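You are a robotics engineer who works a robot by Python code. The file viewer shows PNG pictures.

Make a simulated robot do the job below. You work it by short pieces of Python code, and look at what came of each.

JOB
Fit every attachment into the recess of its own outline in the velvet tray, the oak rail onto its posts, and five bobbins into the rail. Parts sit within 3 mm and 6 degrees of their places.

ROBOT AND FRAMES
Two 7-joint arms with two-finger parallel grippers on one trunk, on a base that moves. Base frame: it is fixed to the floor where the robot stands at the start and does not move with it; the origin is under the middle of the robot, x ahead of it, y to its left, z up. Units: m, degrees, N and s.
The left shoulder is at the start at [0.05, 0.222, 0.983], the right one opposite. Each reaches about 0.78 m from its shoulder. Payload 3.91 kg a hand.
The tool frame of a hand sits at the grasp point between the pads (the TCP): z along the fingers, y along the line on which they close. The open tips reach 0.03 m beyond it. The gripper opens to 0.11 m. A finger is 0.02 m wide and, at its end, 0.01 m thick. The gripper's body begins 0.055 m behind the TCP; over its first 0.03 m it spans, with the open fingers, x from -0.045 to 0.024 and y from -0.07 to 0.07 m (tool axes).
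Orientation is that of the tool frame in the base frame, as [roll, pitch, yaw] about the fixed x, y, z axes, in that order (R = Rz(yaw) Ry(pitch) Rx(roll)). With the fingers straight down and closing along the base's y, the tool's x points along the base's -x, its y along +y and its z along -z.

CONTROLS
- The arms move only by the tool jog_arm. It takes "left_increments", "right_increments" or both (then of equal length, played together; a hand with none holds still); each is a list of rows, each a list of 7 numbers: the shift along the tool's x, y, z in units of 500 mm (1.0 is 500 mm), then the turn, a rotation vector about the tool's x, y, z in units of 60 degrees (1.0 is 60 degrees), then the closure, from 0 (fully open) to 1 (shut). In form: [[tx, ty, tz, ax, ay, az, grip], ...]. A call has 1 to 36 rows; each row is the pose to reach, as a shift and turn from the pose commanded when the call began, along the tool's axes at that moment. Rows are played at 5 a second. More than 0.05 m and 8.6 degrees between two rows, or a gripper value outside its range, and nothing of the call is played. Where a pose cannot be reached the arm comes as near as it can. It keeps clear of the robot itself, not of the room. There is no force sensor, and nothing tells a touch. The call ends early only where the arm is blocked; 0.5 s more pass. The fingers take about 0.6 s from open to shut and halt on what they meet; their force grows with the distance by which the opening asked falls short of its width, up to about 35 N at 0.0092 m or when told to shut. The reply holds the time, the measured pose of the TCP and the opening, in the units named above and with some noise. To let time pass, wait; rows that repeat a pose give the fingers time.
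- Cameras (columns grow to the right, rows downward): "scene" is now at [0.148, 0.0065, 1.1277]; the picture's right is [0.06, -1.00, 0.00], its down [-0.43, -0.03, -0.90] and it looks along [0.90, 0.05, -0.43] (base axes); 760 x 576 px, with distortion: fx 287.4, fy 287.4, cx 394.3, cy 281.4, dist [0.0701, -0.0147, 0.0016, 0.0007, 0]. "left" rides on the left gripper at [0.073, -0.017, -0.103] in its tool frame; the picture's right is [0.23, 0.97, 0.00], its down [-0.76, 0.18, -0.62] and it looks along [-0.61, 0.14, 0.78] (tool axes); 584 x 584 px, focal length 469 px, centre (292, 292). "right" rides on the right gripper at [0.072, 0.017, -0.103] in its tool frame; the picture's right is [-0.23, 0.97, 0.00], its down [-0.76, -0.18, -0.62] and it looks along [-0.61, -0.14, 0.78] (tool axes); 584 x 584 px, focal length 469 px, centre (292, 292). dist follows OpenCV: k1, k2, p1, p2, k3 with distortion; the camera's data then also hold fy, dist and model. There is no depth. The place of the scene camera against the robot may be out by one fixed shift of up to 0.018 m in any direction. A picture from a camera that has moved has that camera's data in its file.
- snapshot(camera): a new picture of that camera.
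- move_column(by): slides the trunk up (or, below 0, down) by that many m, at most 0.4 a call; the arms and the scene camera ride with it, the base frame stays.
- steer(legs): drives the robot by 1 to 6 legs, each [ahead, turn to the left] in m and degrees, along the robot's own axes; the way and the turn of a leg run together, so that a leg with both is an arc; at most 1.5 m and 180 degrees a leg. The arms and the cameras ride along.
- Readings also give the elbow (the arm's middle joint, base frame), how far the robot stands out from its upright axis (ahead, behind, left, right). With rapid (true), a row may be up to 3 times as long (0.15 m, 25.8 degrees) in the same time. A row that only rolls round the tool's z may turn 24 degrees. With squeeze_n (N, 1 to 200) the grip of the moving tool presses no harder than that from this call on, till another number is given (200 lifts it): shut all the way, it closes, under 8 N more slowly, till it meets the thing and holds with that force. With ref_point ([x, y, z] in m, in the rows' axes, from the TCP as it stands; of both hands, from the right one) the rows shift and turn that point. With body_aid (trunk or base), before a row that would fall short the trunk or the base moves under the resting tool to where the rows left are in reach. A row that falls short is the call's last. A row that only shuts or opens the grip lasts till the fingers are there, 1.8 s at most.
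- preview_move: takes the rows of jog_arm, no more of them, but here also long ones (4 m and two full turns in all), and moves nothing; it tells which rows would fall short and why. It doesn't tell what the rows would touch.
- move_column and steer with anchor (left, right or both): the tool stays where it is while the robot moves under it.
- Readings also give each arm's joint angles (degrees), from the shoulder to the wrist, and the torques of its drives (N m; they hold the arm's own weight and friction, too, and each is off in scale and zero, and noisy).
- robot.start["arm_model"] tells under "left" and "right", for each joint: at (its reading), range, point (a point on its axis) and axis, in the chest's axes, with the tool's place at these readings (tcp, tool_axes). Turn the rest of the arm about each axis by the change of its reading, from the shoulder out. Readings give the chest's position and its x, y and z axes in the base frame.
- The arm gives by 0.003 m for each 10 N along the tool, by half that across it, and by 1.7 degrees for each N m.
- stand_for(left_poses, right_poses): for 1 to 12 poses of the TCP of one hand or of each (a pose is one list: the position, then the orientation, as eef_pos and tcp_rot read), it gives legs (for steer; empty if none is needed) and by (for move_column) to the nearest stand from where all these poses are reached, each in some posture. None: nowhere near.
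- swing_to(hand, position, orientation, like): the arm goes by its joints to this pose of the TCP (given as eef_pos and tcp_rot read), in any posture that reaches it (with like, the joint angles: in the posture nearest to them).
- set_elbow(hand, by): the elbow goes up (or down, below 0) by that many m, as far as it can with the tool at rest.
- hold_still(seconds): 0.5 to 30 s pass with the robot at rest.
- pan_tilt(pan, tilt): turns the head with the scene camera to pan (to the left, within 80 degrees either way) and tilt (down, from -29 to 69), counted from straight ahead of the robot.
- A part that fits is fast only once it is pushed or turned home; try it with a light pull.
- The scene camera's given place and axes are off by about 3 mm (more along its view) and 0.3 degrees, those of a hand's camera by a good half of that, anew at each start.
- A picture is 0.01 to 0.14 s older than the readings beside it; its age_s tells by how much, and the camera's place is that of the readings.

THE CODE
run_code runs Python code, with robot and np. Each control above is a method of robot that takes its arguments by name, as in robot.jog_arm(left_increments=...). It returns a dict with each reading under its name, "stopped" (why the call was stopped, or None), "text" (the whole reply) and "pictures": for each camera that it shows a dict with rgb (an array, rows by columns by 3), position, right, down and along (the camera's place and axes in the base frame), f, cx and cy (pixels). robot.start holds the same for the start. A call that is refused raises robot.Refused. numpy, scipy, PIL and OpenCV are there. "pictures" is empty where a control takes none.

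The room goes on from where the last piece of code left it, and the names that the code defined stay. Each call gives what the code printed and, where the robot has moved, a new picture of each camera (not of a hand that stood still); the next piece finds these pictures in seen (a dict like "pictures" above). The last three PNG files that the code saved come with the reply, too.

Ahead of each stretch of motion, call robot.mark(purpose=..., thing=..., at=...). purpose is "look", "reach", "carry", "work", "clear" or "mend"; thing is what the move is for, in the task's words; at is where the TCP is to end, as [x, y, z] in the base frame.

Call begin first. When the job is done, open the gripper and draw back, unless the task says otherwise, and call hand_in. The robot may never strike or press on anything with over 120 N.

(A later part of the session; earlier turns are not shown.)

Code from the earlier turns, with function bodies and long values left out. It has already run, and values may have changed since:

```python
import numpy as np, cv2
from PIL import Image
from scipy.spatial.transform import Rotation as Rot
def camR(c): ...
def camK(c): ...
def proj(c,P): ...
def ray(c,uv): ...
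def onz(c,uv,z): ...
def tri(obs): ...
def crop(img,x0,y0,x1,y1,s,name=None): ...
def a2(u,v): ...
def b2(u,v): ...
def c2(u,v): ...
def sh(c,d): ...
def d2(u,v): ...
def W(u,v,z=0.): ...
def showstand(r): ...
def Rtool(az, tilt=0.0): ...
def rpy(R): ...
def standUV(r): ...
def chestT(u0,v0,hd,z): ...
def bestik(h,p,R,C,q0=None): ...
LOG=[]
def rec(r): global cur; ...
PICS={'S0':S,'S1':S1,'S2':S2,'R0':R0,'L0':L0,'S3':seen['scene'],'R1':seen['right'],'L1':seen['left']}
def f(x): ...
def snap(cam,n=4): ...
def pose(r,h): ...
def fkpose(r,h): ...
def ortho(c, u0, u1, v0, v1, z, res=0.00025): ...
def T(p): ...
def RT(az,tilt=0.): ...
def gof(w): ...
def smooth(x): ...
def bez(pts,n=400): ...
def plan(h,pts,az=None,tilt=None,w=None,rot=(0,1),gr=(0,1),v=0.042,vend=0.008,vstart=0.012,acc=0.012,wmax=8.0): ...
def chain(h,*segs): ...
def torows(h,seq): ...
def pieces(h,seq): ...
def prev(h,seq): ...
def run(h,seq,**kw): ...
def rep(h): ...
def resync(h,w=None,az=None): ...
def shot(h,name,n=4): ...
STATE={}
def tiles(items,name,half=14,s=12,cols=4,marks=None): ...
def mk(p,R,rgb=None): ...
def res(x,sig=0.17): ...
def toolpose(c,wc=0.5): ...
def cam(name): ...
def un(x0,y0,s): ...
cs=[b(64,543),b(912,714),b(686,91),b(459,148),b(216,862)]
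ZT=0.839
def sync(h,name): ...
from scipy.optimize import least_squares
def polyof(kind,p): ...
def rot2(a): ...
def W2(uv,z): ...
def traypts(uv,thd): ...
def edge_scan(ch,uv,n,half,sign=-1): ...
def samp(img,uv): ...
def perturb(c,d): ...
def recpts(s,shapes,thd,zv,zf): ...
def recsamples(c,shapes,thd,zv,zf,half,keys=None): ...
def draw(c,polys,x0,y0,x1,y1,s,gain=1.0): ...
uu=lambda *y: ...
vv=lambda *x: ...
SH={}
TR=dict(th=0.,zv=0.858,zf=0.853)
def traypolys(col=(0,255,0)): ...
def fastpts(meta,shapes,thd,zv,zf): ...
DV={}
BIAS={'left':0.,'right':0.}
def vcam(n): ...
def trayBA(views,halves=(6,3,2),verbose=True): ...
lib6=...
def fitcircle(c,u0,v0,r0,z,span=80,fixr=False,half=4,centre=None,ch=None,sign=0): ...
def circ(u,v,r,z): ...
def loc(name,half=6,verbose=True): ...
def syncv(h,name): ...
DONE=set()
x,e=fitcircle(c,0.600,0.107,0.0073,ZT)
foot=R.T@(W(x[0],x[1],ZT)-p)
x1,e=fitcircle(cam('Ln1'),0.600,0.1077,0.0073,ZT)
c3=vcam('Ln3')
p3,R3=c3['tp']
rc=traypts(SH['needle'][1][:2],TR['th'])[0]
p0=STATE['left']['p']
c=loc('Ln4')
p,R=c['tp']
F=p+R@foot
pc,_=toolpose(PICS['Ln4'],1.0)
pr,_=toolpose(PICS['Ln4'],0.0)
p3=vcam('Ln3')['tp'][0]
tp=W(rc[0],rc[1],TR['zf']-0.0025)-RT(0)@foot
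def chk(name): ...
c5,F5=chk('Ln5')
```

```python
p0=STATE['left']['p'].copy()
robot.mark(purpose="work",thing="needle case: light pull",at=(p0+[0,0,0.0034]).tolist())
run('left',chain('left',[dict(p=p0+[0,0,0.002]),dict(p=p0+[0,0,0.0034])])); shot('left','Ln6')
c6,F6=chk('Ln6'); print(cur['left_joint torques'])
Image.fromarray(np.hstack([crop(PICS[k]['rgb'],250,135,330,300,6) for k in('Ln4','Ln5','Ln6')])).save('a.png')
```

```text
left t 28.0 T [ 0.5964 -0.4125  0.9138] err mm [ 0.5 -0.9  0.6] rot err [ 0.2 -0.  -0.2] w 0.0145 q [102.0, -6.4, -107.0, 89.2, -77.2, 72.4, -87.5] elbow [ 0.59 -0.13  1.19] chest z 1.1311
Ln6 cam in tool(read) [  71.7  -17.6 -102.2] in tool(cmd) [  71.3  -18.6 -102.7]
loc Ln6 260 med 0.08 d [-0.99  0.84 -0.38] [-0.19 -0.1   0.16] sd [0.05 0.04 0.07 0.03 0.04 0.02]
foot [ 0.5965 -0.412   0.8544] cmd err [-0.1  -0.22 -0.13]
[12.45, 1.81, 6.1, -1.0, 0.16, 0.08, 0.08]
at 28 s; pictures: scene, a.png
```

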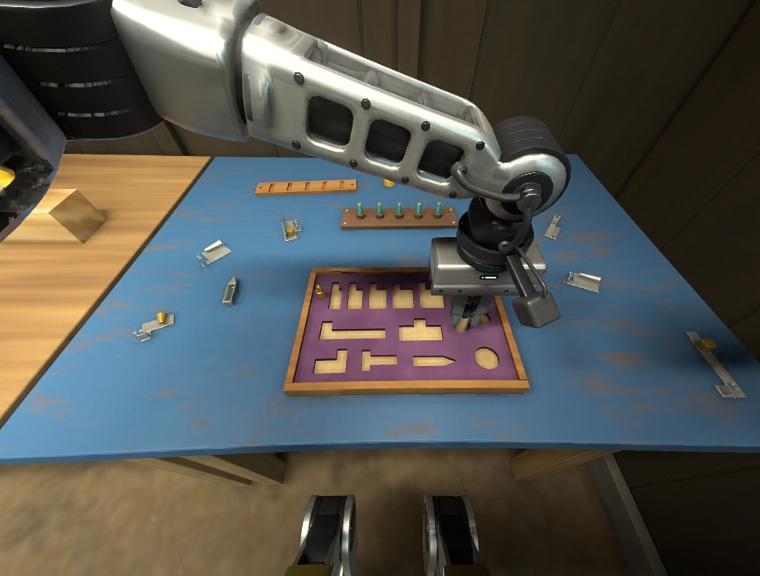

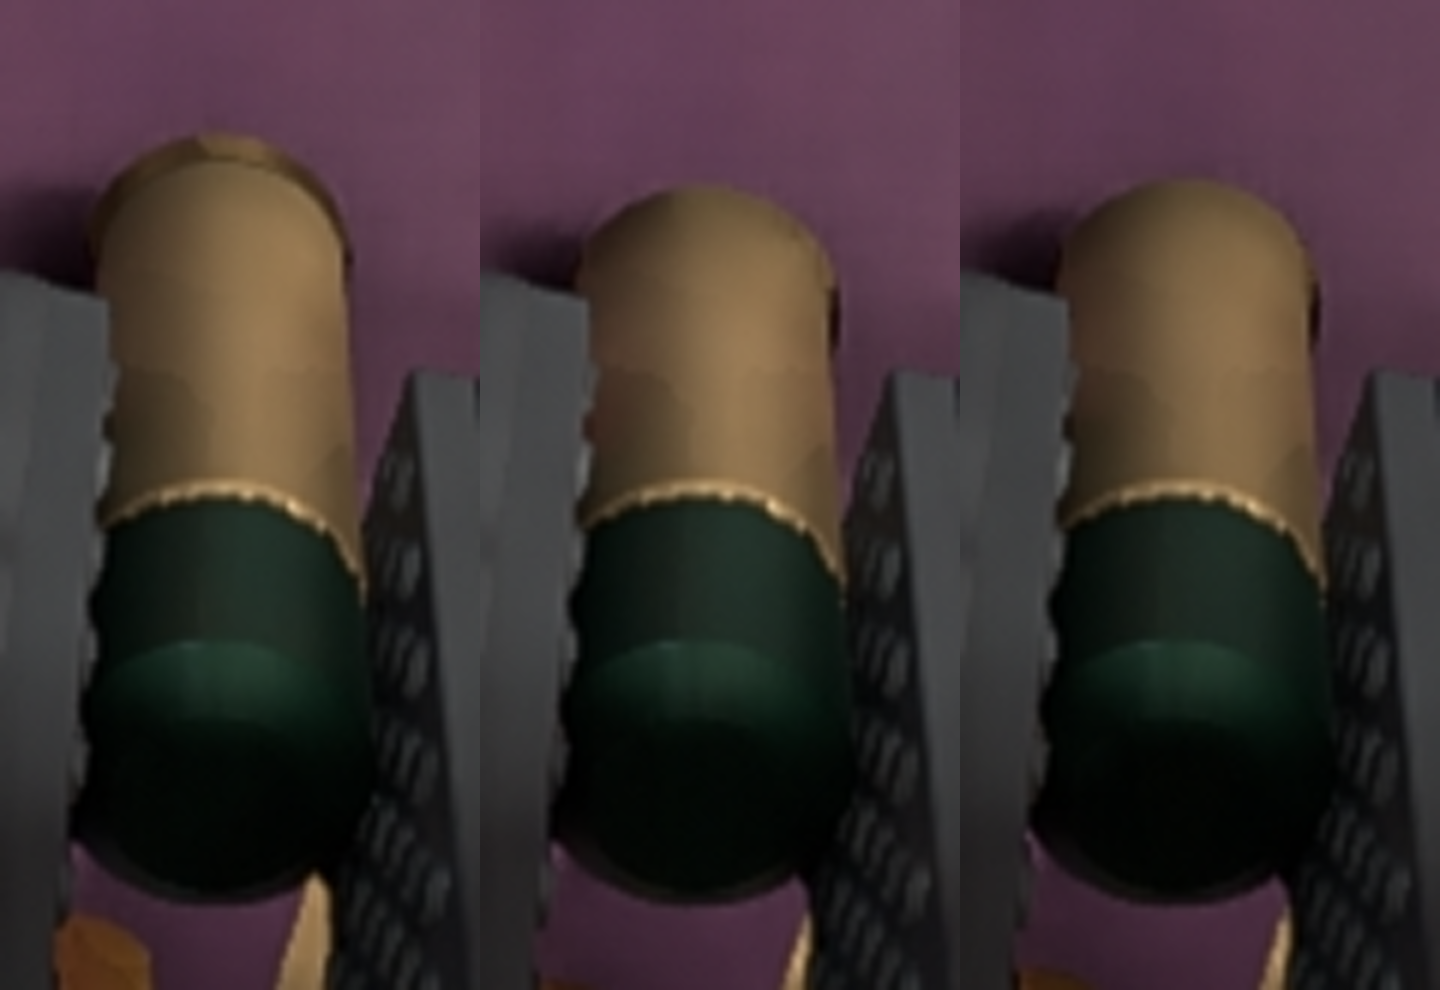

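```python
lib7=r'''
CLR=0.0009
def inset(Q,d):
    n=len(Q); area=np.sum(Q[:,0]*np.roll(Q[:,1],-1)-Q[:,1]*np.roll(Q[:,0],-1)); E=np.roll(Q,-1,0)-Q; E/=np.linalg.norm(E,axis=1,keepdims=True)
    Nn=-np.c_[E[:,1],-E[:,0]]*np.sign(area)
    return np.array([Q[i]+np.linalg.solve(np.array([Nn[i-1],Nn[i]]),[d,d]) for i in range(n)])
def partpoly(k):
    """outline of the part in its own frame (origin = mean of the recess corners, axes = tray axes)"""
    Q=polyof(*SH[k]); o=Q.mean(0); return inset(Q,CLR)-o,o
def place2(Q,x): return np.atleast_2d(Q)@rot2(x[2]).T+np.array(x[:2])
def local2(P,x): return (np.atleast_2d(P)-np.array(x[:2]))@rot2(x[2])
def procr(Q,P):
    qa,pa=Q.mean(0),P.mean(0); A=(Q-qa).T@(P-pa); a=np.degrees(np.arctan2(A[0,1]-A[1,0],A[0,0]+A[1,1]))
    t=pa-rot2(a)@qa; x=np.r_[t,a]; return x,np.linalg.norm(place2(Q,x)-P,axis=1)*1000
def uvz(c,px,z): return np.array([T(p) for p in onz(c,px,z)])[:,:2]
def height(c,px,uv):
    v=ray(c,px)[0]; P=W(uv[0],uv[1],0); t=((P-c['position'])[:2]@v[:2])/(v[:2]@v[:2]); Q=c['position']+t*v
    return Q[2],np.linalg.norm((Q-P)[:2])*1000
def fitpoly(c,Q,x0,z,edges=None,half=3,skip=None,verbose=True,free=(1,1,1),grow=False,zlow=None,ch=None):
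    """fit pose (u,v,angle) of a flat outline lying on the blue table to the picture; z = top of the plate"""
    x=np.array([x0[0]*1000,x0[1]*1000,x0[2],0.]); n=len(Q); area=np.sum(Q[:,0]*np.roll(Q[:,1],-1)-Q[:,1]*np.roll(Q[:,0],-1))
    q=[];nn=[];ei=[]
    for e in (range(n) if edges is None else edges):
        f0,f1=0,1
        if isinstance(e,tuple): e,f0,f1=e
        a,b=Q[e],Q[(e+1)%n]; L=np.linalg.norm(b-a); m=np.array([b[1]-a[1],a[0]-b[0]])/L*np.sign(area)
        f0=max(f0,0.001/L); f1=min(f1,1-0.001/L)
        for f in np.linspace(f0,f1,max(2,int(L*(f1-f0)/0.001))): q.append(a+f*(b-a)); nn.append(m); ei.append(e)
    q=np.array(q); nn=np.array(nn); ei=np.array(ei); xx=lambda x:(x[0]/1000,x[1]/1000,x[2])
    facing=((T(c['position'])[:2]-place2(q,xx(x)))*(nn@rot2(x[2]).T)).sum(1)>0
    zz=np.where(facing,z if zlow is None else zlow,z)
    pts=lambda x,d=0: proj(c,W2(place2(q+d+nn*x[3]/1000,xx(x)),zz))
    rgb=c['rgb'].astype(np.float32); im=rgb[...,0] if ch is None else ch
    for hf in (half,2.5,2):
        uv=pts(x); d=pts(x,1e-4*np.c_[-nn[:,1],nn[:,0]])-uv; N=np.c_[-d[:,1],d[:,0]]; N/=np.linalg.norm(N,axis=1,keepdims=True); N*=np.sign((N*(pts(x,1e-4*nn)-uv)).sum(1))[:,None]
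        o,g=edge_scan(im,uv,N,hf,-1); X=uv+o[:,None]*N
        co=samp(c['rgb'],X+3*N); ok=(g>5)&(co[:,2]>1.25*co[:,0])&(uv.min(1)>3)&(uv.max(1)<580)
        if skip is not None: ok&=~skip(uv)
        xs=x.copy(); pw=np.array([0.05 if f else 100 for f in free]+[0.05 if grow else 100])
        s=least_squares(lambda x:np.r_[(((pts(x)-X)*N).sum(1))[ok],(x-xs)*pw],x,loss='cauchy',f_scale=0.3); x=s.x
    r=((pts(x)-X)*N).sum(1)
    if verbose: print('fit',np.round(x,2),{int(e):(int((ok&(ei==e)).sum()),round(float(np.median(r[ok&(ei==e)])),2)) for e in set(ei[ok])})
    return np.array(xx(x))
'''
open('lib7.py','w').write(lib7); exec(lib7)
Qb,ob=partpoly('binder'); print(Qb*1000)
cn=cam('Ln1'); b=un(85,75,9)
xb,e=procr(Qb[[0,4,3,2]],uvz(cn,cs[:4],0.841)); print(xb,e)
xb=fitpoly(cn,Qb,xb,0.841,grow=True)
base=uvz(cn,[b(672,153),b(703,222)],0.841); print(local2(base,xb)*1000,height(cn,b(592,257),base[0]),height(cn,b(622,338),base[1]))
for z in (0.857,0.859): print(z,(local2(uvz(cn,[b(*p) for p in[(398,305),(455,290),(490,370),(432,385),(537,270),(592,257),(622,338),(565,352)]],z),xb)*1000).round(1).tolist())
Image.fromarray(draw(cn,[(W2(place2(Qb,xb),0.841),(255,0,0))],85,75,195,185,9)).save('a.png')
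```

```text
[[  1.12372539  22.36295411]
 [  1.12372539  -5.64004649]
 [ 15.11553798  -5.64004649]
 [ 15.11553798 -17.62290762]
 [-17.13926337 -17.62290762]
 [-17.13926337  22.36295411]]
[ 6.13403012e-01  3.76244929e-02 -1.54916706e+02] [0.09917709 0.3302735  0.02458302 0.21184227]
fit [ 6.1338e+02  3.7490e+01 -1.5509e+02 -1.5000e-01] {0: (25, -0.01), 1: (6, -0.09), 2: (9, 0.11), 3: (23, -0.06), 4: (24, 0.08), 5: (16, -0.06)}
[[ 12.50944601 -15.9383642 ]
 [  9.13119788 -16.20021306]] (np.float64(0.8574343011325047), np.float64(0.008190988943428356)) (np.float64(0.8584906941387724), np.float64(0.08572983896303962))
0.857 [[12.2, -6.2], [12.3, -9.0], [8.6, -9.1], [8.5, -6.2], [12.4, -13.1], [12.4, -15.8], [8.7, -15.7], [8.6, -12.9]]
0.859 [[12.7, -7.0], [12.8, -9.8], [9.1, -9.9], [9.0, -7.0], [12.8, -13.8], [12.9, -16.5], [9.2, -16.4], [9.1, -13.6]]
at 28 s; pictures: a.png
```

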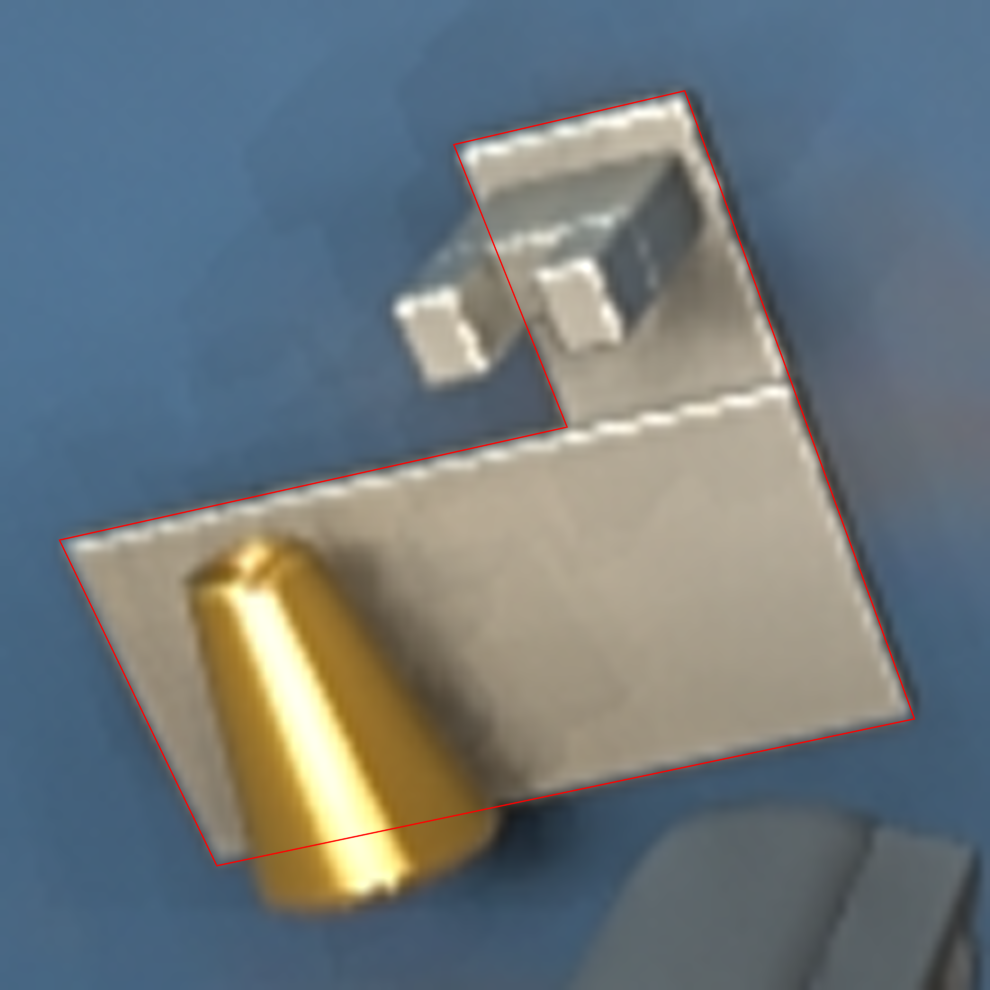

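```python
lib8=r'''
EE={'left':np.eye(3),'right':np.eye(3)}   # commanded axes = STATE R @ EE
def torows(h,seq):
    p0,R0=STATE[h]['p'],STATE[h]['R']; RC=R0@EE[h]; rows=[]
    for s in seq:
        R=RT(s['az'],s['tilt'])
        rows.append([*(RC.T@(s['p']-p0)/0.5),*(np.degrees(Rot.from_matrix(RC.T@(R@R0.T)@RC).as_rotvec())/60),gof(s['w'])])
    return [[float(x) for x in r] for r in rows]
def syncv(h,name):
    p,R=vcam(name)['tp']; s=STATE[h]; print('sync',(1000*T(p-s['p'])).round(1),T(np.degrees(Rot.from_matrix(R@s['R'].T).as_rotvec())).round(2))
    EE[h]=R.T@s['R']@EE[h]; s['p']=p; s['R']=R
    EE[h]=Rot.from_rotvec(0.85*Rot.from_matrix(EE[h]).as_rotvec()).as_matrix()
def shot(h,name,n=4):
    c=snap(h,n); c['read']=cur; c['cmd']=dict(STATE[h]); c['hand']=h; PICS[name]=c; return c
Z=np.array([0,0,1.])
def arch(h,goal,ztop,up=0.03,down=0.03):
    p=STATE[h]['p']; d=goal-p; d[2]=0
    return [p+Z*up,np.r_[(p+0.12*d)[:2],ztop],np.r_[(p+0.88*d)[:2],ztop],goal+Z*down,goal]
def leave(h,goal,az,w,wrel,ztop=0.96,rise=0.016,tilt=0,thing='',nxt='',rot=(0.05,0.92)):
    """open to wrel, rise straight, flow on to the goal"""
    p=STATE[h]['p'].copy()
    robot.mark(purpose="clear",thing=thing,at=(p+Z*rise).tolist())
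    run(h,chain(h,[dict(w=wrel)]))
    robot.mark(purpose="reach",thing=nxt,at=goal.tolist())
    n=max(2,int(np.ceil(rise/0.011))); first=[dict(p=p+Z*rise*((i+1)/n)**1.4) for i in range(n)]
    keep=dict(STATE[h]); STATE[h]['p']=p+Z*rise; pts=arch(h,goal,ztop,up=0.02); STATE[h].update(keep)
    seq=chain(h,first,dict(pts=pts,az=az,tilt=tilt,w=w,rot=rot,gr=(0.2,0.8)))
    t=prev(h,seq)
    if 'every row' not in t: print('PREVIEW',t); return seq
    run(h,seq)
'''
open('lib8.py','w').write(lib8); exec(lib8)
shank_b=np.array([0.0107,-0.0116])
p0=STATE['left']['p'].copy()
robot.mark(purpose="carry",thing="needle case",at=(p0-Z*0.0024).tolist())
run('left',chain('left',[dict(p=p0-Z*0.0024)]))
gb=place2(shank_b,xb)[0]
leave('left',W(*gb,0.902),az=xb[2]+180,w=0.03,wrel=0.026,ztop=0.975,rise=0.033,thing='needle case',nxt='binder'); DONE.add('needle')
shot('left','Lb1'); c=cam('Lb1'); xb1=fitpoly(c,Qb,xb,0.841,half=8)
Image.fromarray(draw(c,[(W2(place2(Qb,xb1),0.841),(255,0,0))],130,100,400,330,4)).save('a.png')
```

```text
left t 28.5 T [ 0.5952 -0.4111  0.9112] err mm [-0.7  0.5  0.4] rot err [ 0.2 -0.  -0.2] w 0.0145 q [101.8, -6.5, -107.2, 89.2, -77.4, 72.2, -87.5] elbow [ 0.59 -0.14  1.19] chest z 1.1311
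left t 29.1 T [ 0.5952 -0.4112  0.9112] err mm [-0.7  0.4  0.4] rot err [ 0.2 -0.  -0.2] w 0.0263 q [101.8, -6.5, -107.2, 89.2, -77.4, 72.2, -87.5] elbow [ 0.59 -0.14  1.19] chest z 1.1311
left t 33.4 T [0.5998 0.0442 0.9034] err mm [1.  0.7 1.4] rot err [ 0.04 -0.09 -0.01] w 0.0303 q [112.3, 80.4, -122.0, 120.4, -91.9, 79.6, -115.3] elbow [0.37 0.21 1.15] chest z 1.1311
fit [ 611.56   42.26 -165.39    0.  ] {0: (9, 0.06), 5: (13, -0.01)}
at 33 s; pictures: scene, left, a.png
```

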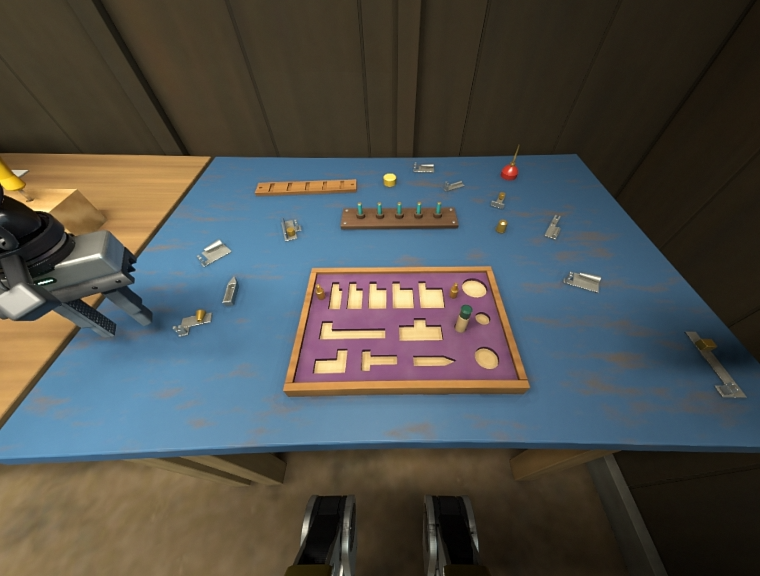

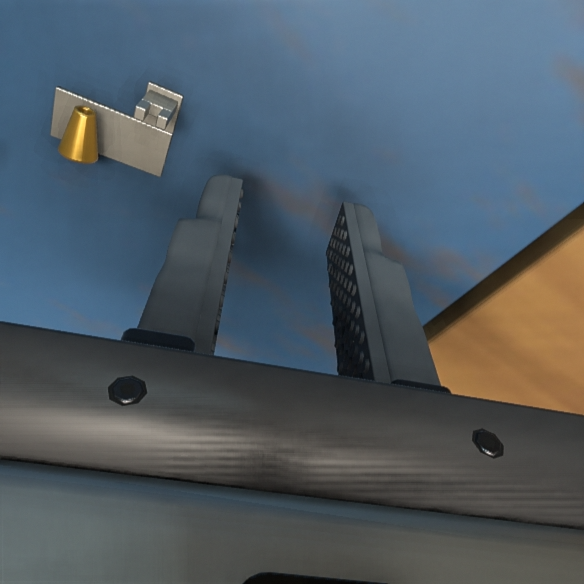

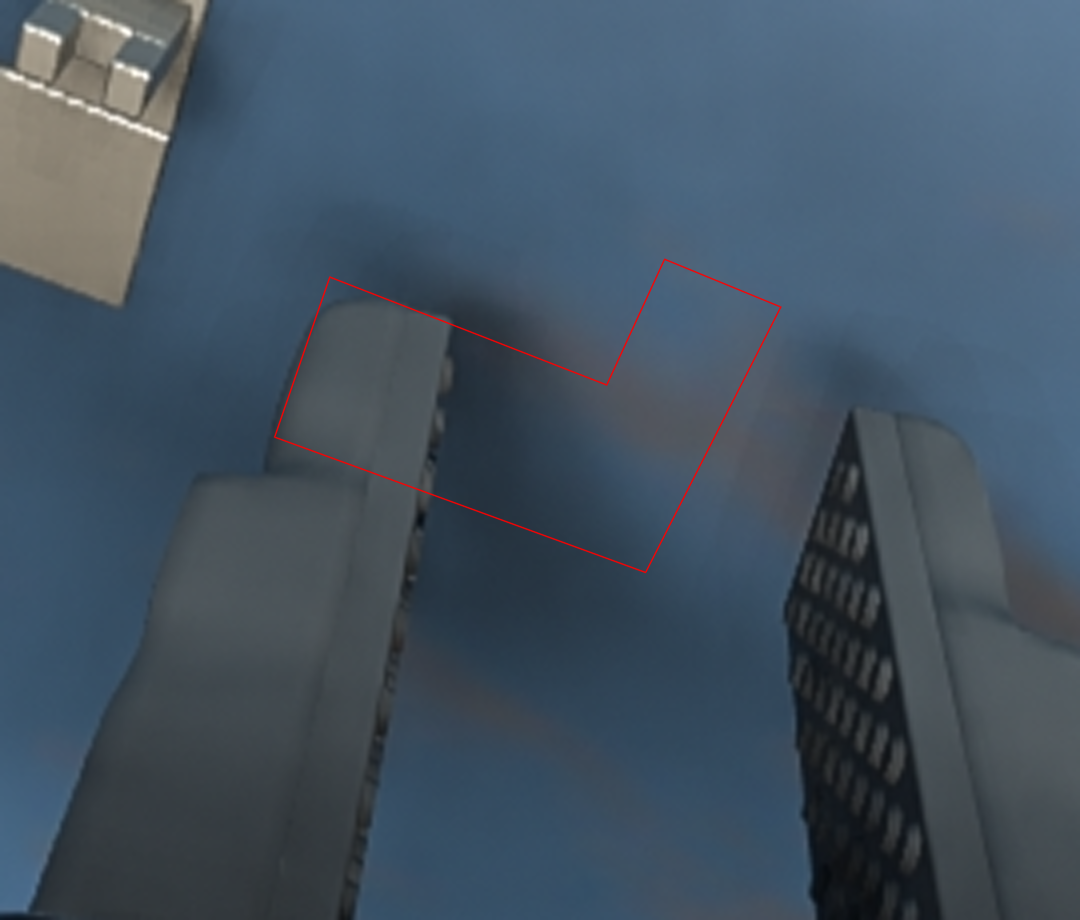

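```python
PICS['S5']=snap('scene')
xb1,e=procr(Qb[[0,4,3,2]],uvz(c,[(56,86.5),(161.5,176.5),(183,96),(149,82)],0.841)); print(xb1,e)
xb1=fitpoly(c,Qb,xb1,0.841,grow=True)
Image.fromarray(draw(c,[(W2(place2(Qb,xb1),0.841),(255,0,0))],40,60,220,200,6)).save('a.png')
d=np.abs(PICS['S5']['rgb'].astype(int)-PICS['S4']['rgb'].astype(int)).max(2)
crop(np.clip(d*4,0,255).astype(np.uint8),0,130,760,430,2,'b.png');
print(xb,xb1)
```

```text
[ 6.18757880e-01 -1.43460524e-02 -1.65241527e+02] [0.07471234 0.38937691 0.24943863 0.35702   ]
fit [ 6.1876e+02 -1.4720e+01 -1.6570e+02 -1.6000e-01] {0: (24, -0.06), 1: (6, 0.03), 2: (9, 0.05), 3: (30, 0.05), 4: (24, -0.04), 5: (16, 0.03)}
[ 6.13384283e-01  3.74881335e-02 -1.55085474e+02] [ 6.18764263e-01 -1.47179138e-02 -1.65700709e+02]
at 33 s; pictures: a.png, b.png
```

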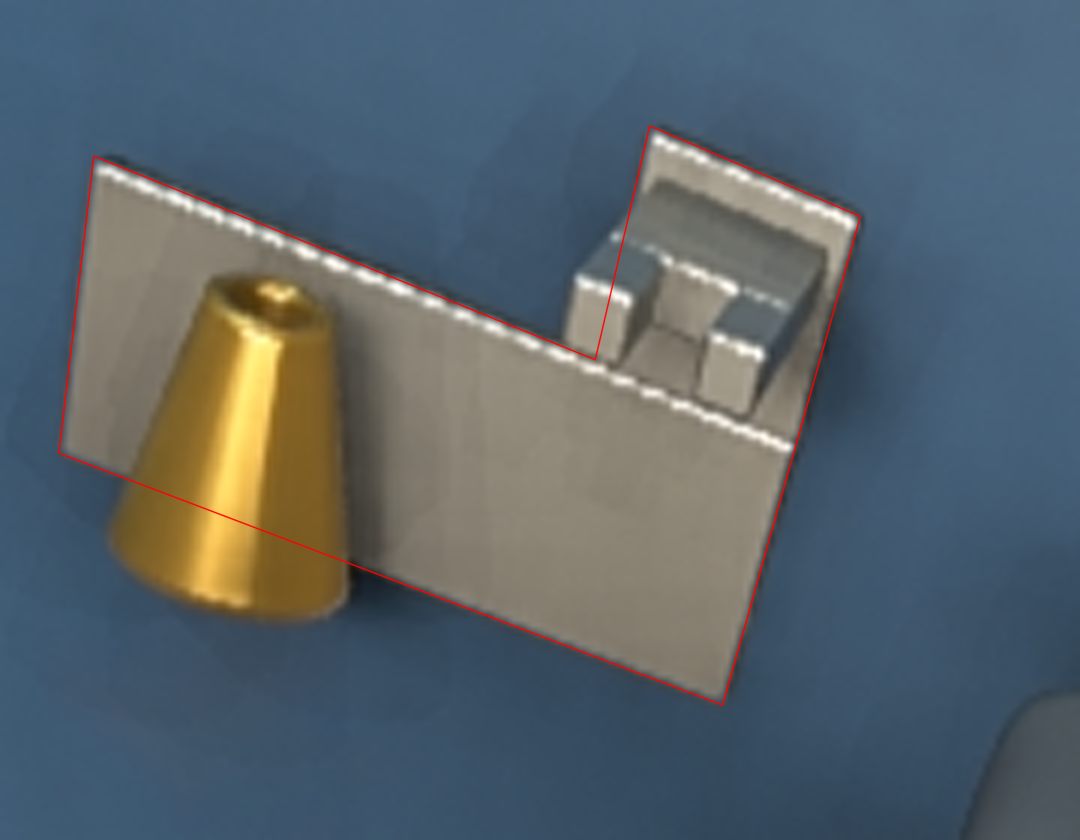

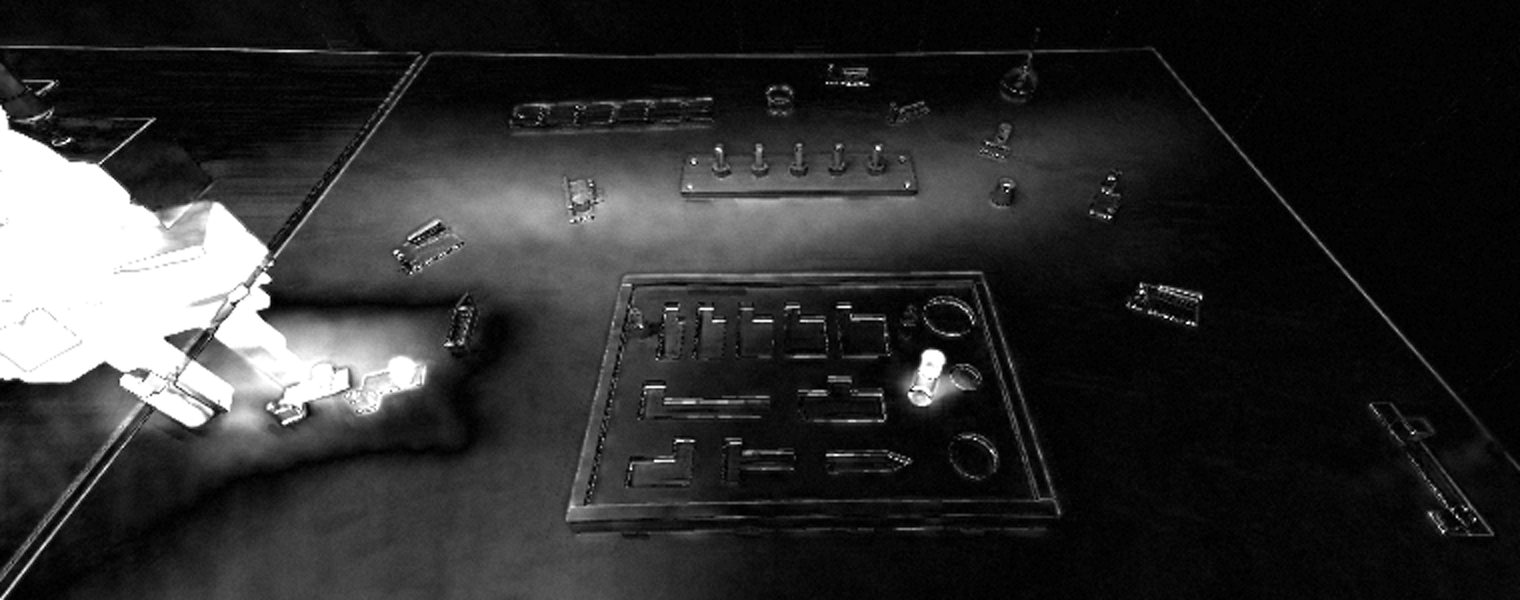

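```python
lib9=r'''
def grasp(h,g,az,width,wopen=None,tilt=0,squeeze=0.006,pre=None):
    p=STATE[h]['p']; wopen=width+0.010 if wopen is None else wopen
    pts=[np.r_[g[:2],p[2]-0.15*(p[2]-g[2])],np.r_[g[:2],g[2]+0.5*(p[2]-g[2])],g] if pre is None else pre+[g]
    seq=chain(h,dict(pts=pts,az=az,tilt=tilt,w=wopen,rot=(0,0.6),gr=(0,0.7),v=0.02,vend=0.003,vstart=0.008),[dict(w=width+0.001),dict(w=max(0,width-squeeze))])
    return run(h,seq)
def inhand(c,x,zb):
    """part frame (origin at its bottom) in the tool frame"""
    p,R=c['tp']; Rp=Rot.from_euler('z',x[2]+8,degrees=True).as_matrix()
    return R.T@(W(x[0],x[1],zb)-p),R.T@Rp
def held(c,H,Q,z=0.002):
    p,R=c['tp']; Q=np.atleast_2d(Q); Q3=Q if Q.shape[1]==3 else np.c_[Q,np.full(len(Q),z)]
    return p+(H[0]+Q3@H[1].T)@R.T
def heldpose(c,H):
    p,R=c['tp']; Rp=R@H[1]; o=T(p+R@H[0]); a=np.degrees(np.arctan2(Rp[1,0],Rp[0,0]))-8
    return o,(a+180)%360-180,np.degrees(np.arccos(min(1,Rp[2,2])))
def toolfor(H,uv,z,ang,azref,tilt=0):
    """tool position and az that put the held part at uv,z with that angle"""
    Rp=RT(0,tilt)@H[1]; a0=np.degrees(np.arctan2(Rp[1,0],Rp[0,0]))-8
    az=azref+(ang-a0-azref+180)%360-180
    return W(uv[0],uv[1],z)-RT(az,tilt)@H[0],az
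def recpos(k): return traypts(partpoly(k)[1] if SH[k][0]!='O' else SH[k][1][:2],TR['th'])[0]
def carry(h,goal,az,thing,ztop=0.95,tilt=0,up=0.03,down=0.03,rot=(0.08,0.9),pts=None):
    seq=plan(h,arch(h,goal,ztop,up,down) if pts is None else pts,az=az,tilt=tilt,rot=rot,vstart=0.006,vend=0.005)
    t=prev(h,seq)
    if 'every row' not in t: print('PREVIEW',t); return False
    robot.mark(purpose="carry",thing=thing,at=goal.tolist()); run(h,seq); return True
ZF=0.8528
def lower(h,H,k,z,tilt=0,thing=None,ang=None,duv=(0,0)):
    s=STATE[h]
    if SH[k][0]=='O' and ang is None: az=s['az']; tp=W(*(recpos(k)+duv),z)-RT(az,tilt)@H[0]
    else: tp,az=toolfor(H,recpos(k)+duv,z,TR['th'] if ang is None else ang,s['az'],tilt)
    robot.mark(purpose="carry",thing=thing or k,at=tp.tolist())
    z0=s['p'][2]; n=max(2,int(np.ceil((z0-tp[2])/0.0032))); zs=np.linspace(z0,tp[2],n+1)[1:]
    zs[0]=z0-0.6*(z0-zs[0])
    return run(h,chain(h,[dict(p=np.r_[tp[:2],zz],az=az,tilt=tilt) for zz in zs]))
def status(h,name,H,k,Q=None,box=(150,100,430,330),s=4,file='a.png',gain=1.3):
    c=loc(name); o,a,tl=heldpose(c,H)
    print(k,'off mm',(1000*(o[:2]-recpos(k))).round(2),'z above floor',round(1000*(o[2]-ZF),2),'ang',round(a-TR['th'],2),'tilt',round(tl,2),'cmd err',(1000*T(c['tp'][0]-STATE[h]['p'])).round(2))
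    polys=traypolys()+([(held(c,H,Q),(255,0,0))] if Q is not None else [])
    Image.fromarray(draw(c,polys,*box,s,gain)).save(file); return c
'''
open('lib9.py','w').write(lib9); exec(lib9)
syncv('left','Lb1')
gb=place2(shank_b,xb1)[0]; g=W(*gb,ZT+0.008+0.03)
robot.mark(purpose="reach",thing="binder",at=g.tolist())
grasp('left',g,xb1[2]+180,0.0096,wopen=0.022,pre=[np.r_[g[:2],0.906],np.r_[g[:2],0.90],np.r_[g[:2],0.89]])
shot('left','Lb2'); c=cam('Lb2'); xb2=fitpoly(c,Qb,xb1,0.841,half=5)
Image.fromarray(draw(c,[(W2(place2(Qb,xb2),0.841),(255,0,0))],150,140,390,320,5)).save('a.png')
```

```text
sync [1.8 0.3 1.3] [ 0.02 -0.   -0.05]
left t 35.9 T [ 0.605  -0.0057  0.8755] err mm [-0.5  0.5 -1.5] rot err [0.14 0.24 0.1 ] w 0.0094 q [108.0, 70.4, -124.4, 121.8, -94.2, 72.4, -114.6] elbow [0.42 0.19 1.16] chest z 1.131
fit [ 618.32  -15.45 -169.63   -0.  ] {0: (20, 0.08), 2: (9, 0.07), 3: (18, 0.68), 4: (8, 0.57), 5: (16, 0.24)}
at 36 s; pictures: scene, left, a.png
```

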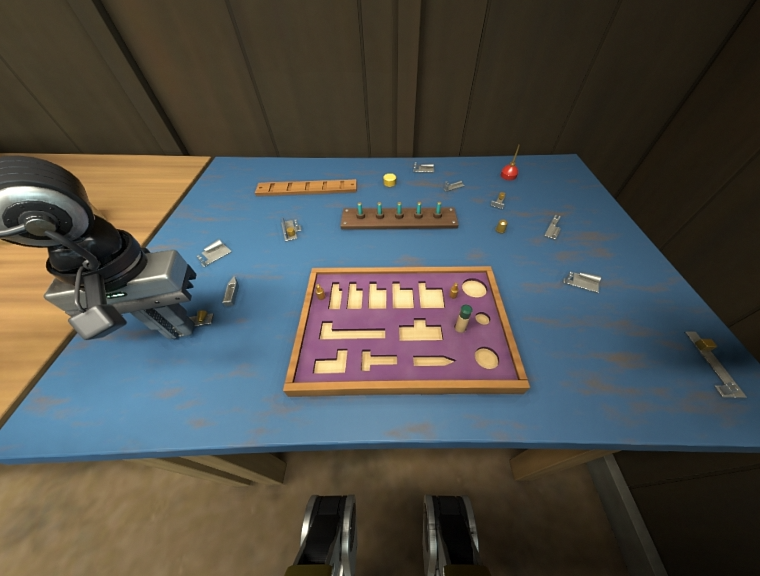

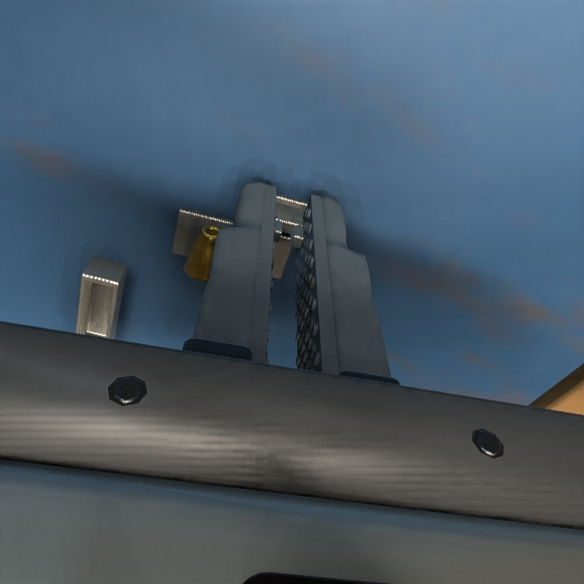

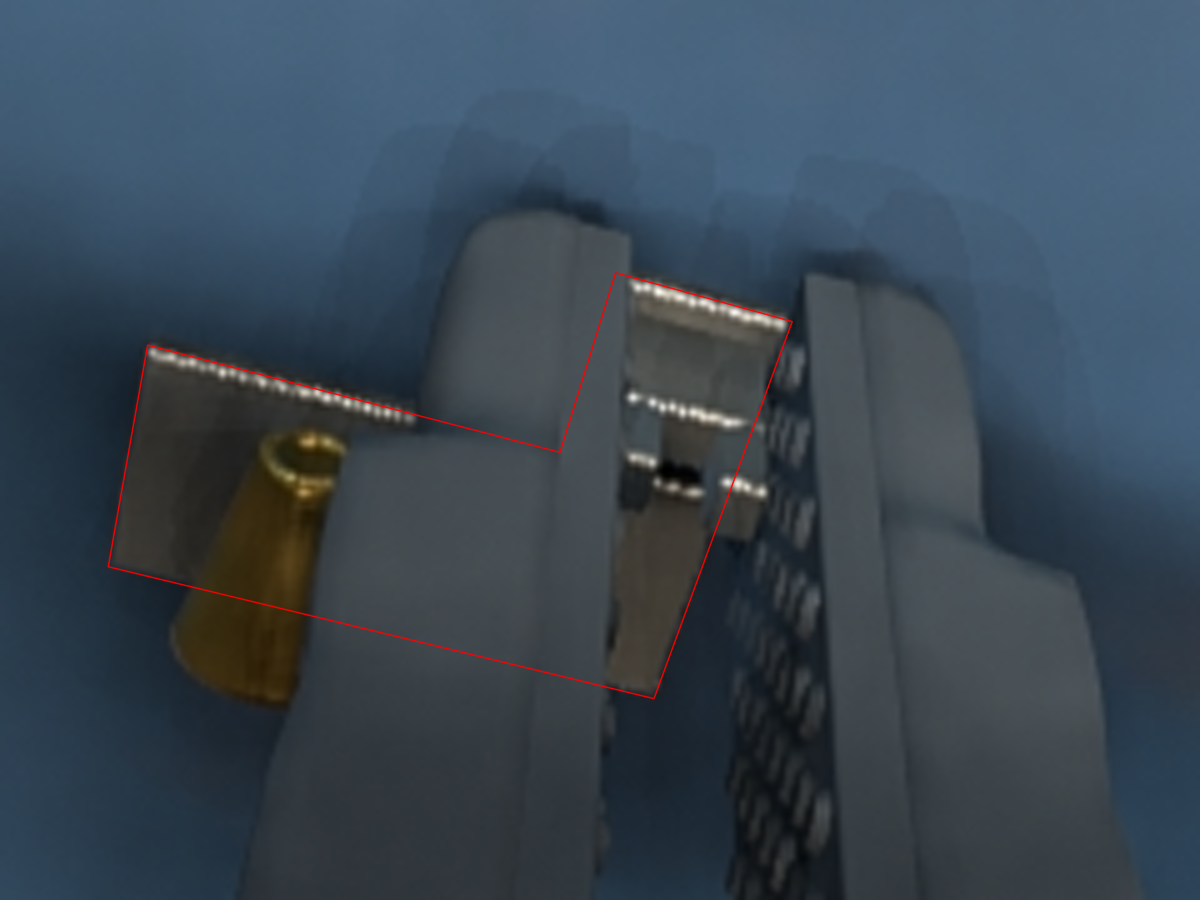

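```python
def chroma(c): r=c['rgb'].astype(np.float32); return 3*(np.log(r[...,0]+8)-np.log(r[...,2]+8))*30
def fuse(name,wcmd=0.4):
    """blend the noisy reading with the commanded pose (after a short move)"""
    c=PICS[name]; p,R=toolpose(c); s=c['cmd']; c['tp']=((1-wcmd)*p+wcmd*s['p'],R); return cam(name)
c=fuse('Lb2'); print(T(c['tp'][0]))
xb2=fitpoly(c,Qb,xb2,0.841,grow=True,zlow=0.840); fitpoly(c,Qb,xb2,0.841,grow=True,ch=chroma(c),zlow=0.839)
Hb=inhand(c,xb2,ZT); print(Hb[0]*1000)
tp,az=toolfor(Hb,recpos('binder'),TR['zv']+0.007,TR['th'],180); print(T(tp),az)
if carry('left',tp,az,'binder',ztop=0.935,up=0.035,down=0.02):
    shot('left','Lb3'); c=status('left','Lb3',Hb,'binder',Qb,box=(130,110,400,330),s=5)
```

```text
[ 0.60572253 -0.00607007  0.87603594]
fit [ 6.1902e+02 -1.5420e+01 -1.6933e+02 -9.0000e-02] {0: (19, 0.03), 2: (8, 0.05), 3: (18, -0.1), 4: (8, 1.36), 5: (16, -0.05)}
fit [ 6.1906e+02 -1.5370e+01 -1.6941e+02  1.1000e-01] {0: (17, -0.01), 2: (8, 0.12), 3: (17, -0.05), 4: (8, 1.51), 5: (16, -0.02)}
[-10.65045635 -12.52507798  36.95548556]
[ 0.5606076  -0.24397095  0.9030531 ] 183.79981890500562
left t 41.3 T [ 0.5599 -0.2423  0.9018] err mm [-0.7  1.7 -1.3] rot err [ 0.29  0.12 -0.3 ] w 0.0094 q [107.6, 23.6, -115.9, 124.2, -86.3, 66.1, 100.4] elbow [0.57 0.02 1.21] chest z 1.1313
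loc Lb3 144 med 0.27 d [-0.46 -0.55 -0.31] [0.34 0.46 0.05] sd [0.08 0.07 0.13 0.09 0.09 0.03]
binder off mm [-0.93  0.59] z above floor 12.08 ang -0.25 tilt 1.17 cmd err [-0.6   0.13 -1.47]
at 41 s; pictures: scene, left, a.png
```

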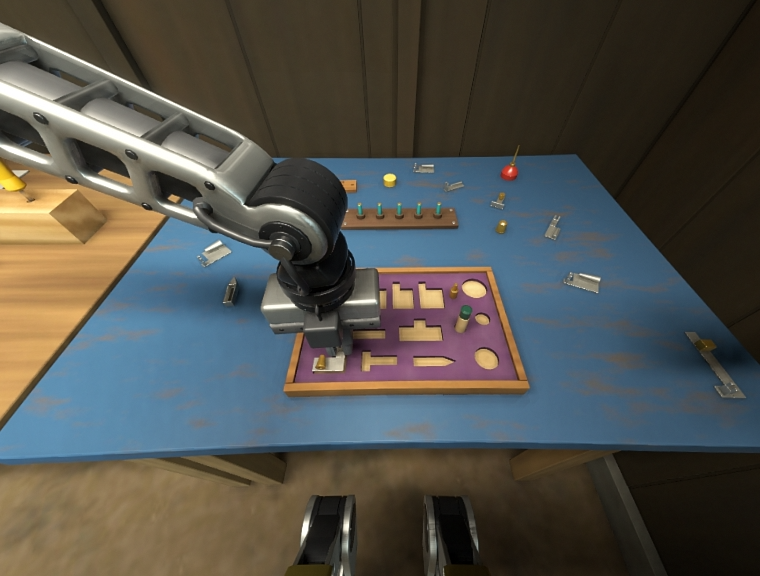

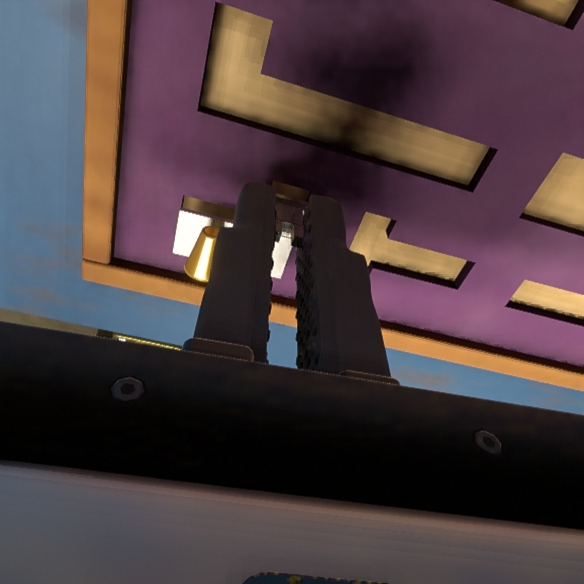

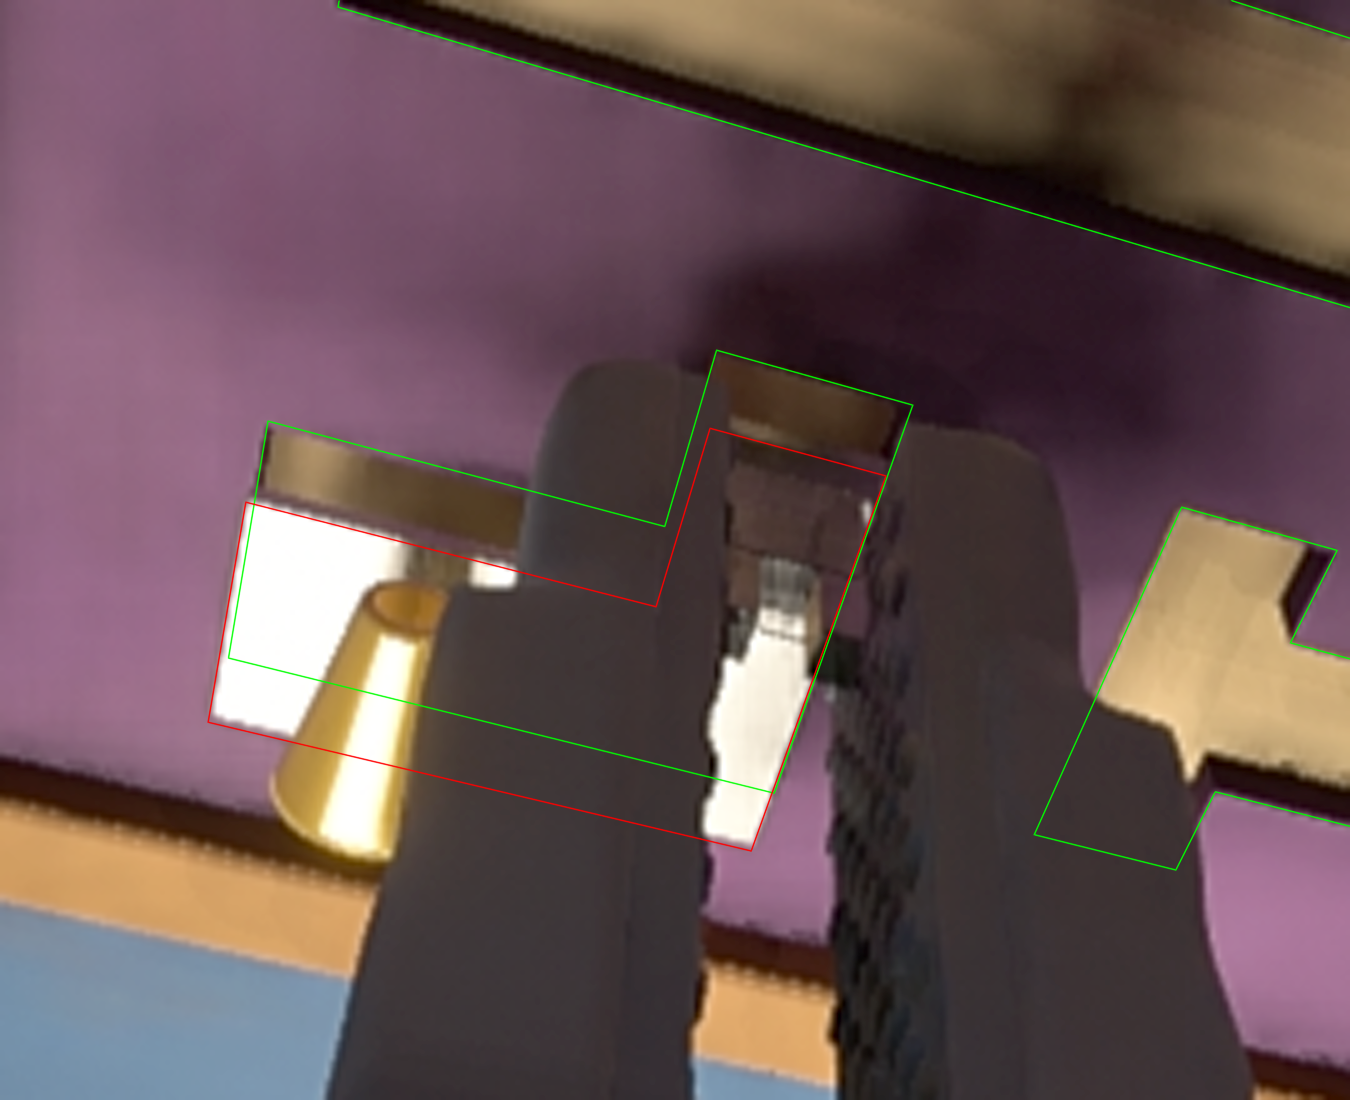

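```python
trayBA(['R0','R1','L2','Ln3','Ln5','Lb3'],halves=(2.5,2))
for k,(kind,p) in SH.items(): print(k,(p*1000).round(1),np.diff(p*1000).round(1))
c=status('left','Lb3',Hb,'binder',Qb,box=(150,0,584,330),s=3.3)
```

```text
R0 555 med|e| 0.08 [ 0.63  0.38  1.02  0.04  0.04 -0.11]
R1 573 med|e| 0.06 [-0.07  0.07  0.56  0.05 -0.01 -0.1 ]
L2 163 med|e| 0.09 [ 0.17 -0.4  -0.61 -0.07 -0.03  0.08]
Ln3 277 med|e| 0.06 [-0.1   0.46 -0.32 -0.08 -0.16  0.04]
Ln5 256 med|e| 0.07 [-0.22 -0.23 -0.12 -0.15 -0.11  0.12]
Lb3 143 med|e| 0.07 [-0.41 -0.29 -0.52  0.06  0.17  0.04]
{'th': np.float64(0.0368), 'zv': np.float64(0.8593), 'zf': np.float64(0.8538)} {'left': np.float64(0.08607808743052257), 'right': np.float64(0.21211034417564759)}
H1 [ 685.5  671.6  631.9 -214.7 -226.4 -232.3] [ -13.9  -39.6 -846.6  -11.7   -5.9]
H2 [ 685.5  671.5  631.9 -242.8 -254.3 -265.3] [ -13.9  -39.7 -874.6  -11.6  -10.9]
H3 [ 685.5  671.5  631.9 -275.7 -287.4 -303.3] [ -14.   -39.6 -907.6  -11.6  -16. ]
H4 [ 685.4  671.5  631.9 -313.7 -325.3 -346.3] [ -13.9  -39.6 -945.6  -11.7  -21. ]
H5 [ 685.5  671.6  632.  -356.7 -368.4 -394.4] [ -14.   -39.6 -988.7  -11.7  -26. ]
tuck [ 610.5  596.5  580.8 -208.9 -224.5 -302.3] [ -14.   -15.7 -789.7  -15.6  -77.8]
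ruffler [ 613.5  601.5  576.8 -322.7 -344.7 -362.4 -384.4] [ -12.   -24.8 -899.5  -21.9  -17.7  -22. ]
binder [ 565.5  551.4  531.6 -208.8 -236.8 -250.4] [ -14.   -19.9 -740.3  -28.   -13.6]
quilter [ 563.5  555.5  541.7  533.7 -270.8 -282.5 -318.3] [  -8.   -13.7   -8.  -804.5  -11.7  -35.8]
shuttle [ 553.8  539.6 -340.7 -381.8 -398.9] [ -14.3 -880.3  -41.1  -17.1]
oil [ 670.8 -446.7   19.7] [-1117.5   466.5]
thimble [ 612.7 -447.7   10.8] [-1060.4   458.5]
needle [ 596.6 -411.7    8.2] [-1008.3   419.9]
wax [ 550.8 -439.7   15.7] [-990.5  455.4]
loc Lb3 142 med 0.07 d [-0.42 -0.26 -0.49] [0.11 0.19 0.03] sd [0.07 0.07 0.11 0.08 0.08 0.03]
binder off mm [-1.01  0.61] z above floor 11.81 ang -0.22 tilt 0.82 cmd err [-0.56  0.42 -1.65]
at 41 s; pictures: a.png
```

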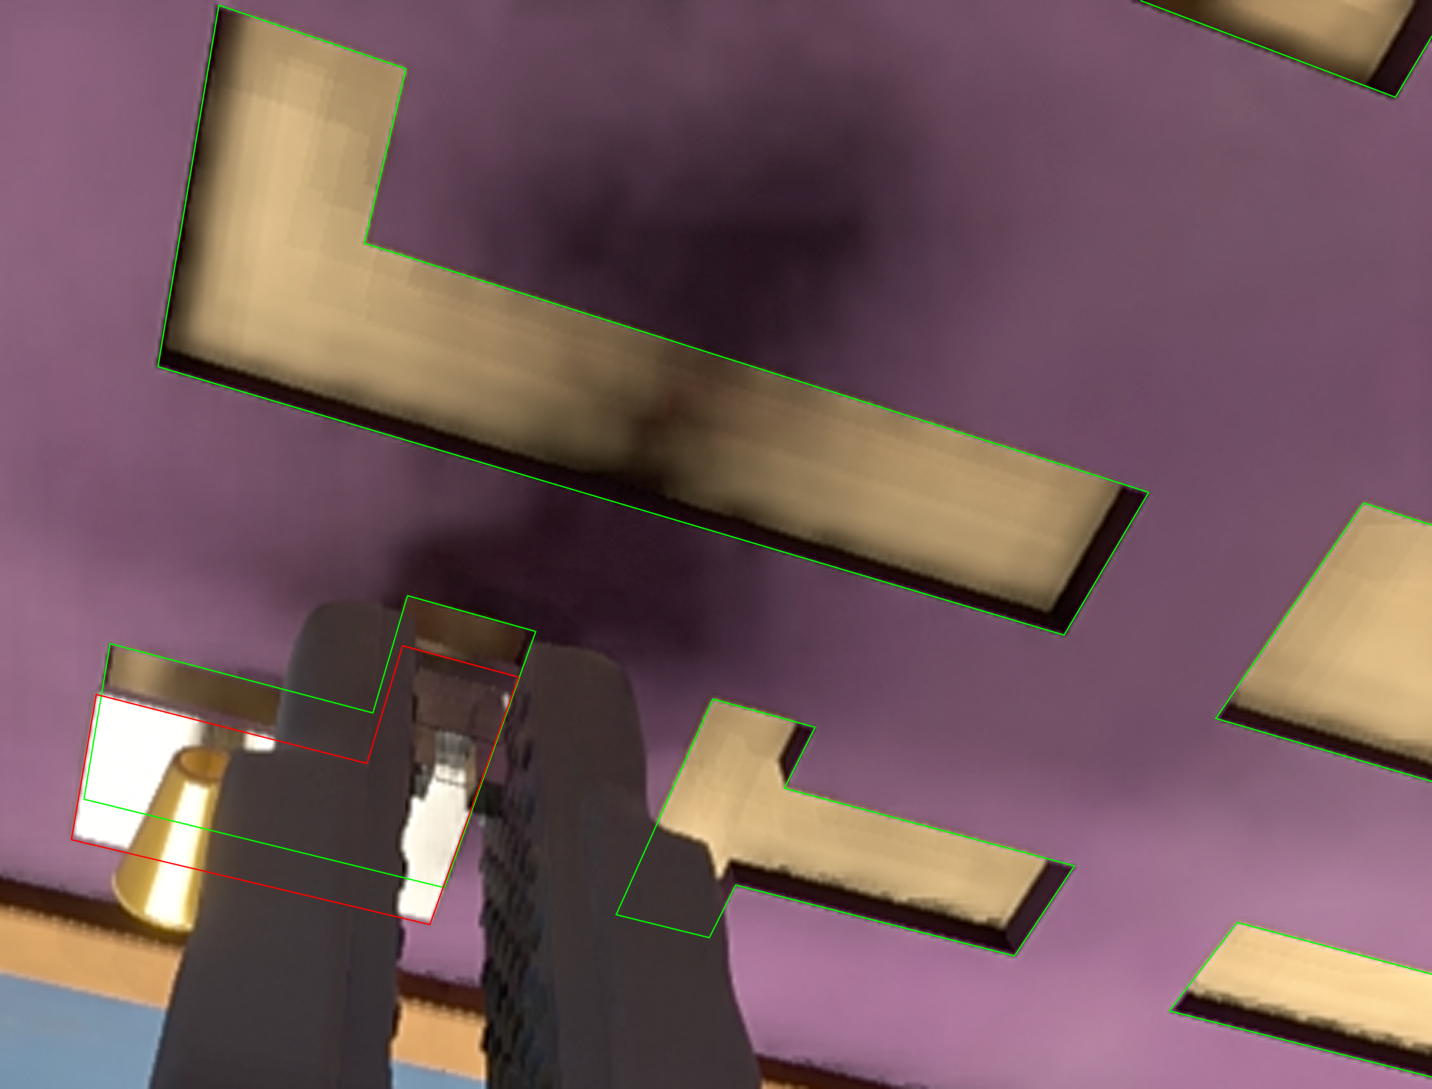

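```python
CLR=0.0008; ZF=0.853
syncv('left','Lb3')
lower('left',Hb,'binder',ZF-0.001); shot('left','Lb4'); c=status('left','Lb4',Hb,'binder',Qb,box=(130,110,400,330),s=5)
```

```text
sync [-0.6  0.4 -1.6] [ 0.41  0.34 -0.27]
left t 42.3 T [ 0.5589 -0.2447  0.8912] err mm [-2.  -0.8  2.2] rot err [-0.38 -0.33  0.15] w 0.0094 q [106.1, 23.3, -117.0, 124.1, -89.0, 64.8, 101.8] elbow [0.58 0.02 1.2 ] chest z 1.1313
loc Lb4 131 med 0.08 d [ 0.57  0.65 -1.37] [0.18 0.19 0.05] sd [0.05 0.05 0.1  0.08 0.08 0.03]
binder off mm [-0.4  -0.83] z above floor 0.1 ang 0.21 tilt 0.11 cmd err [-0.43 -0.7   1.15]
at 42 s; pictures: scene, left, a.png
```

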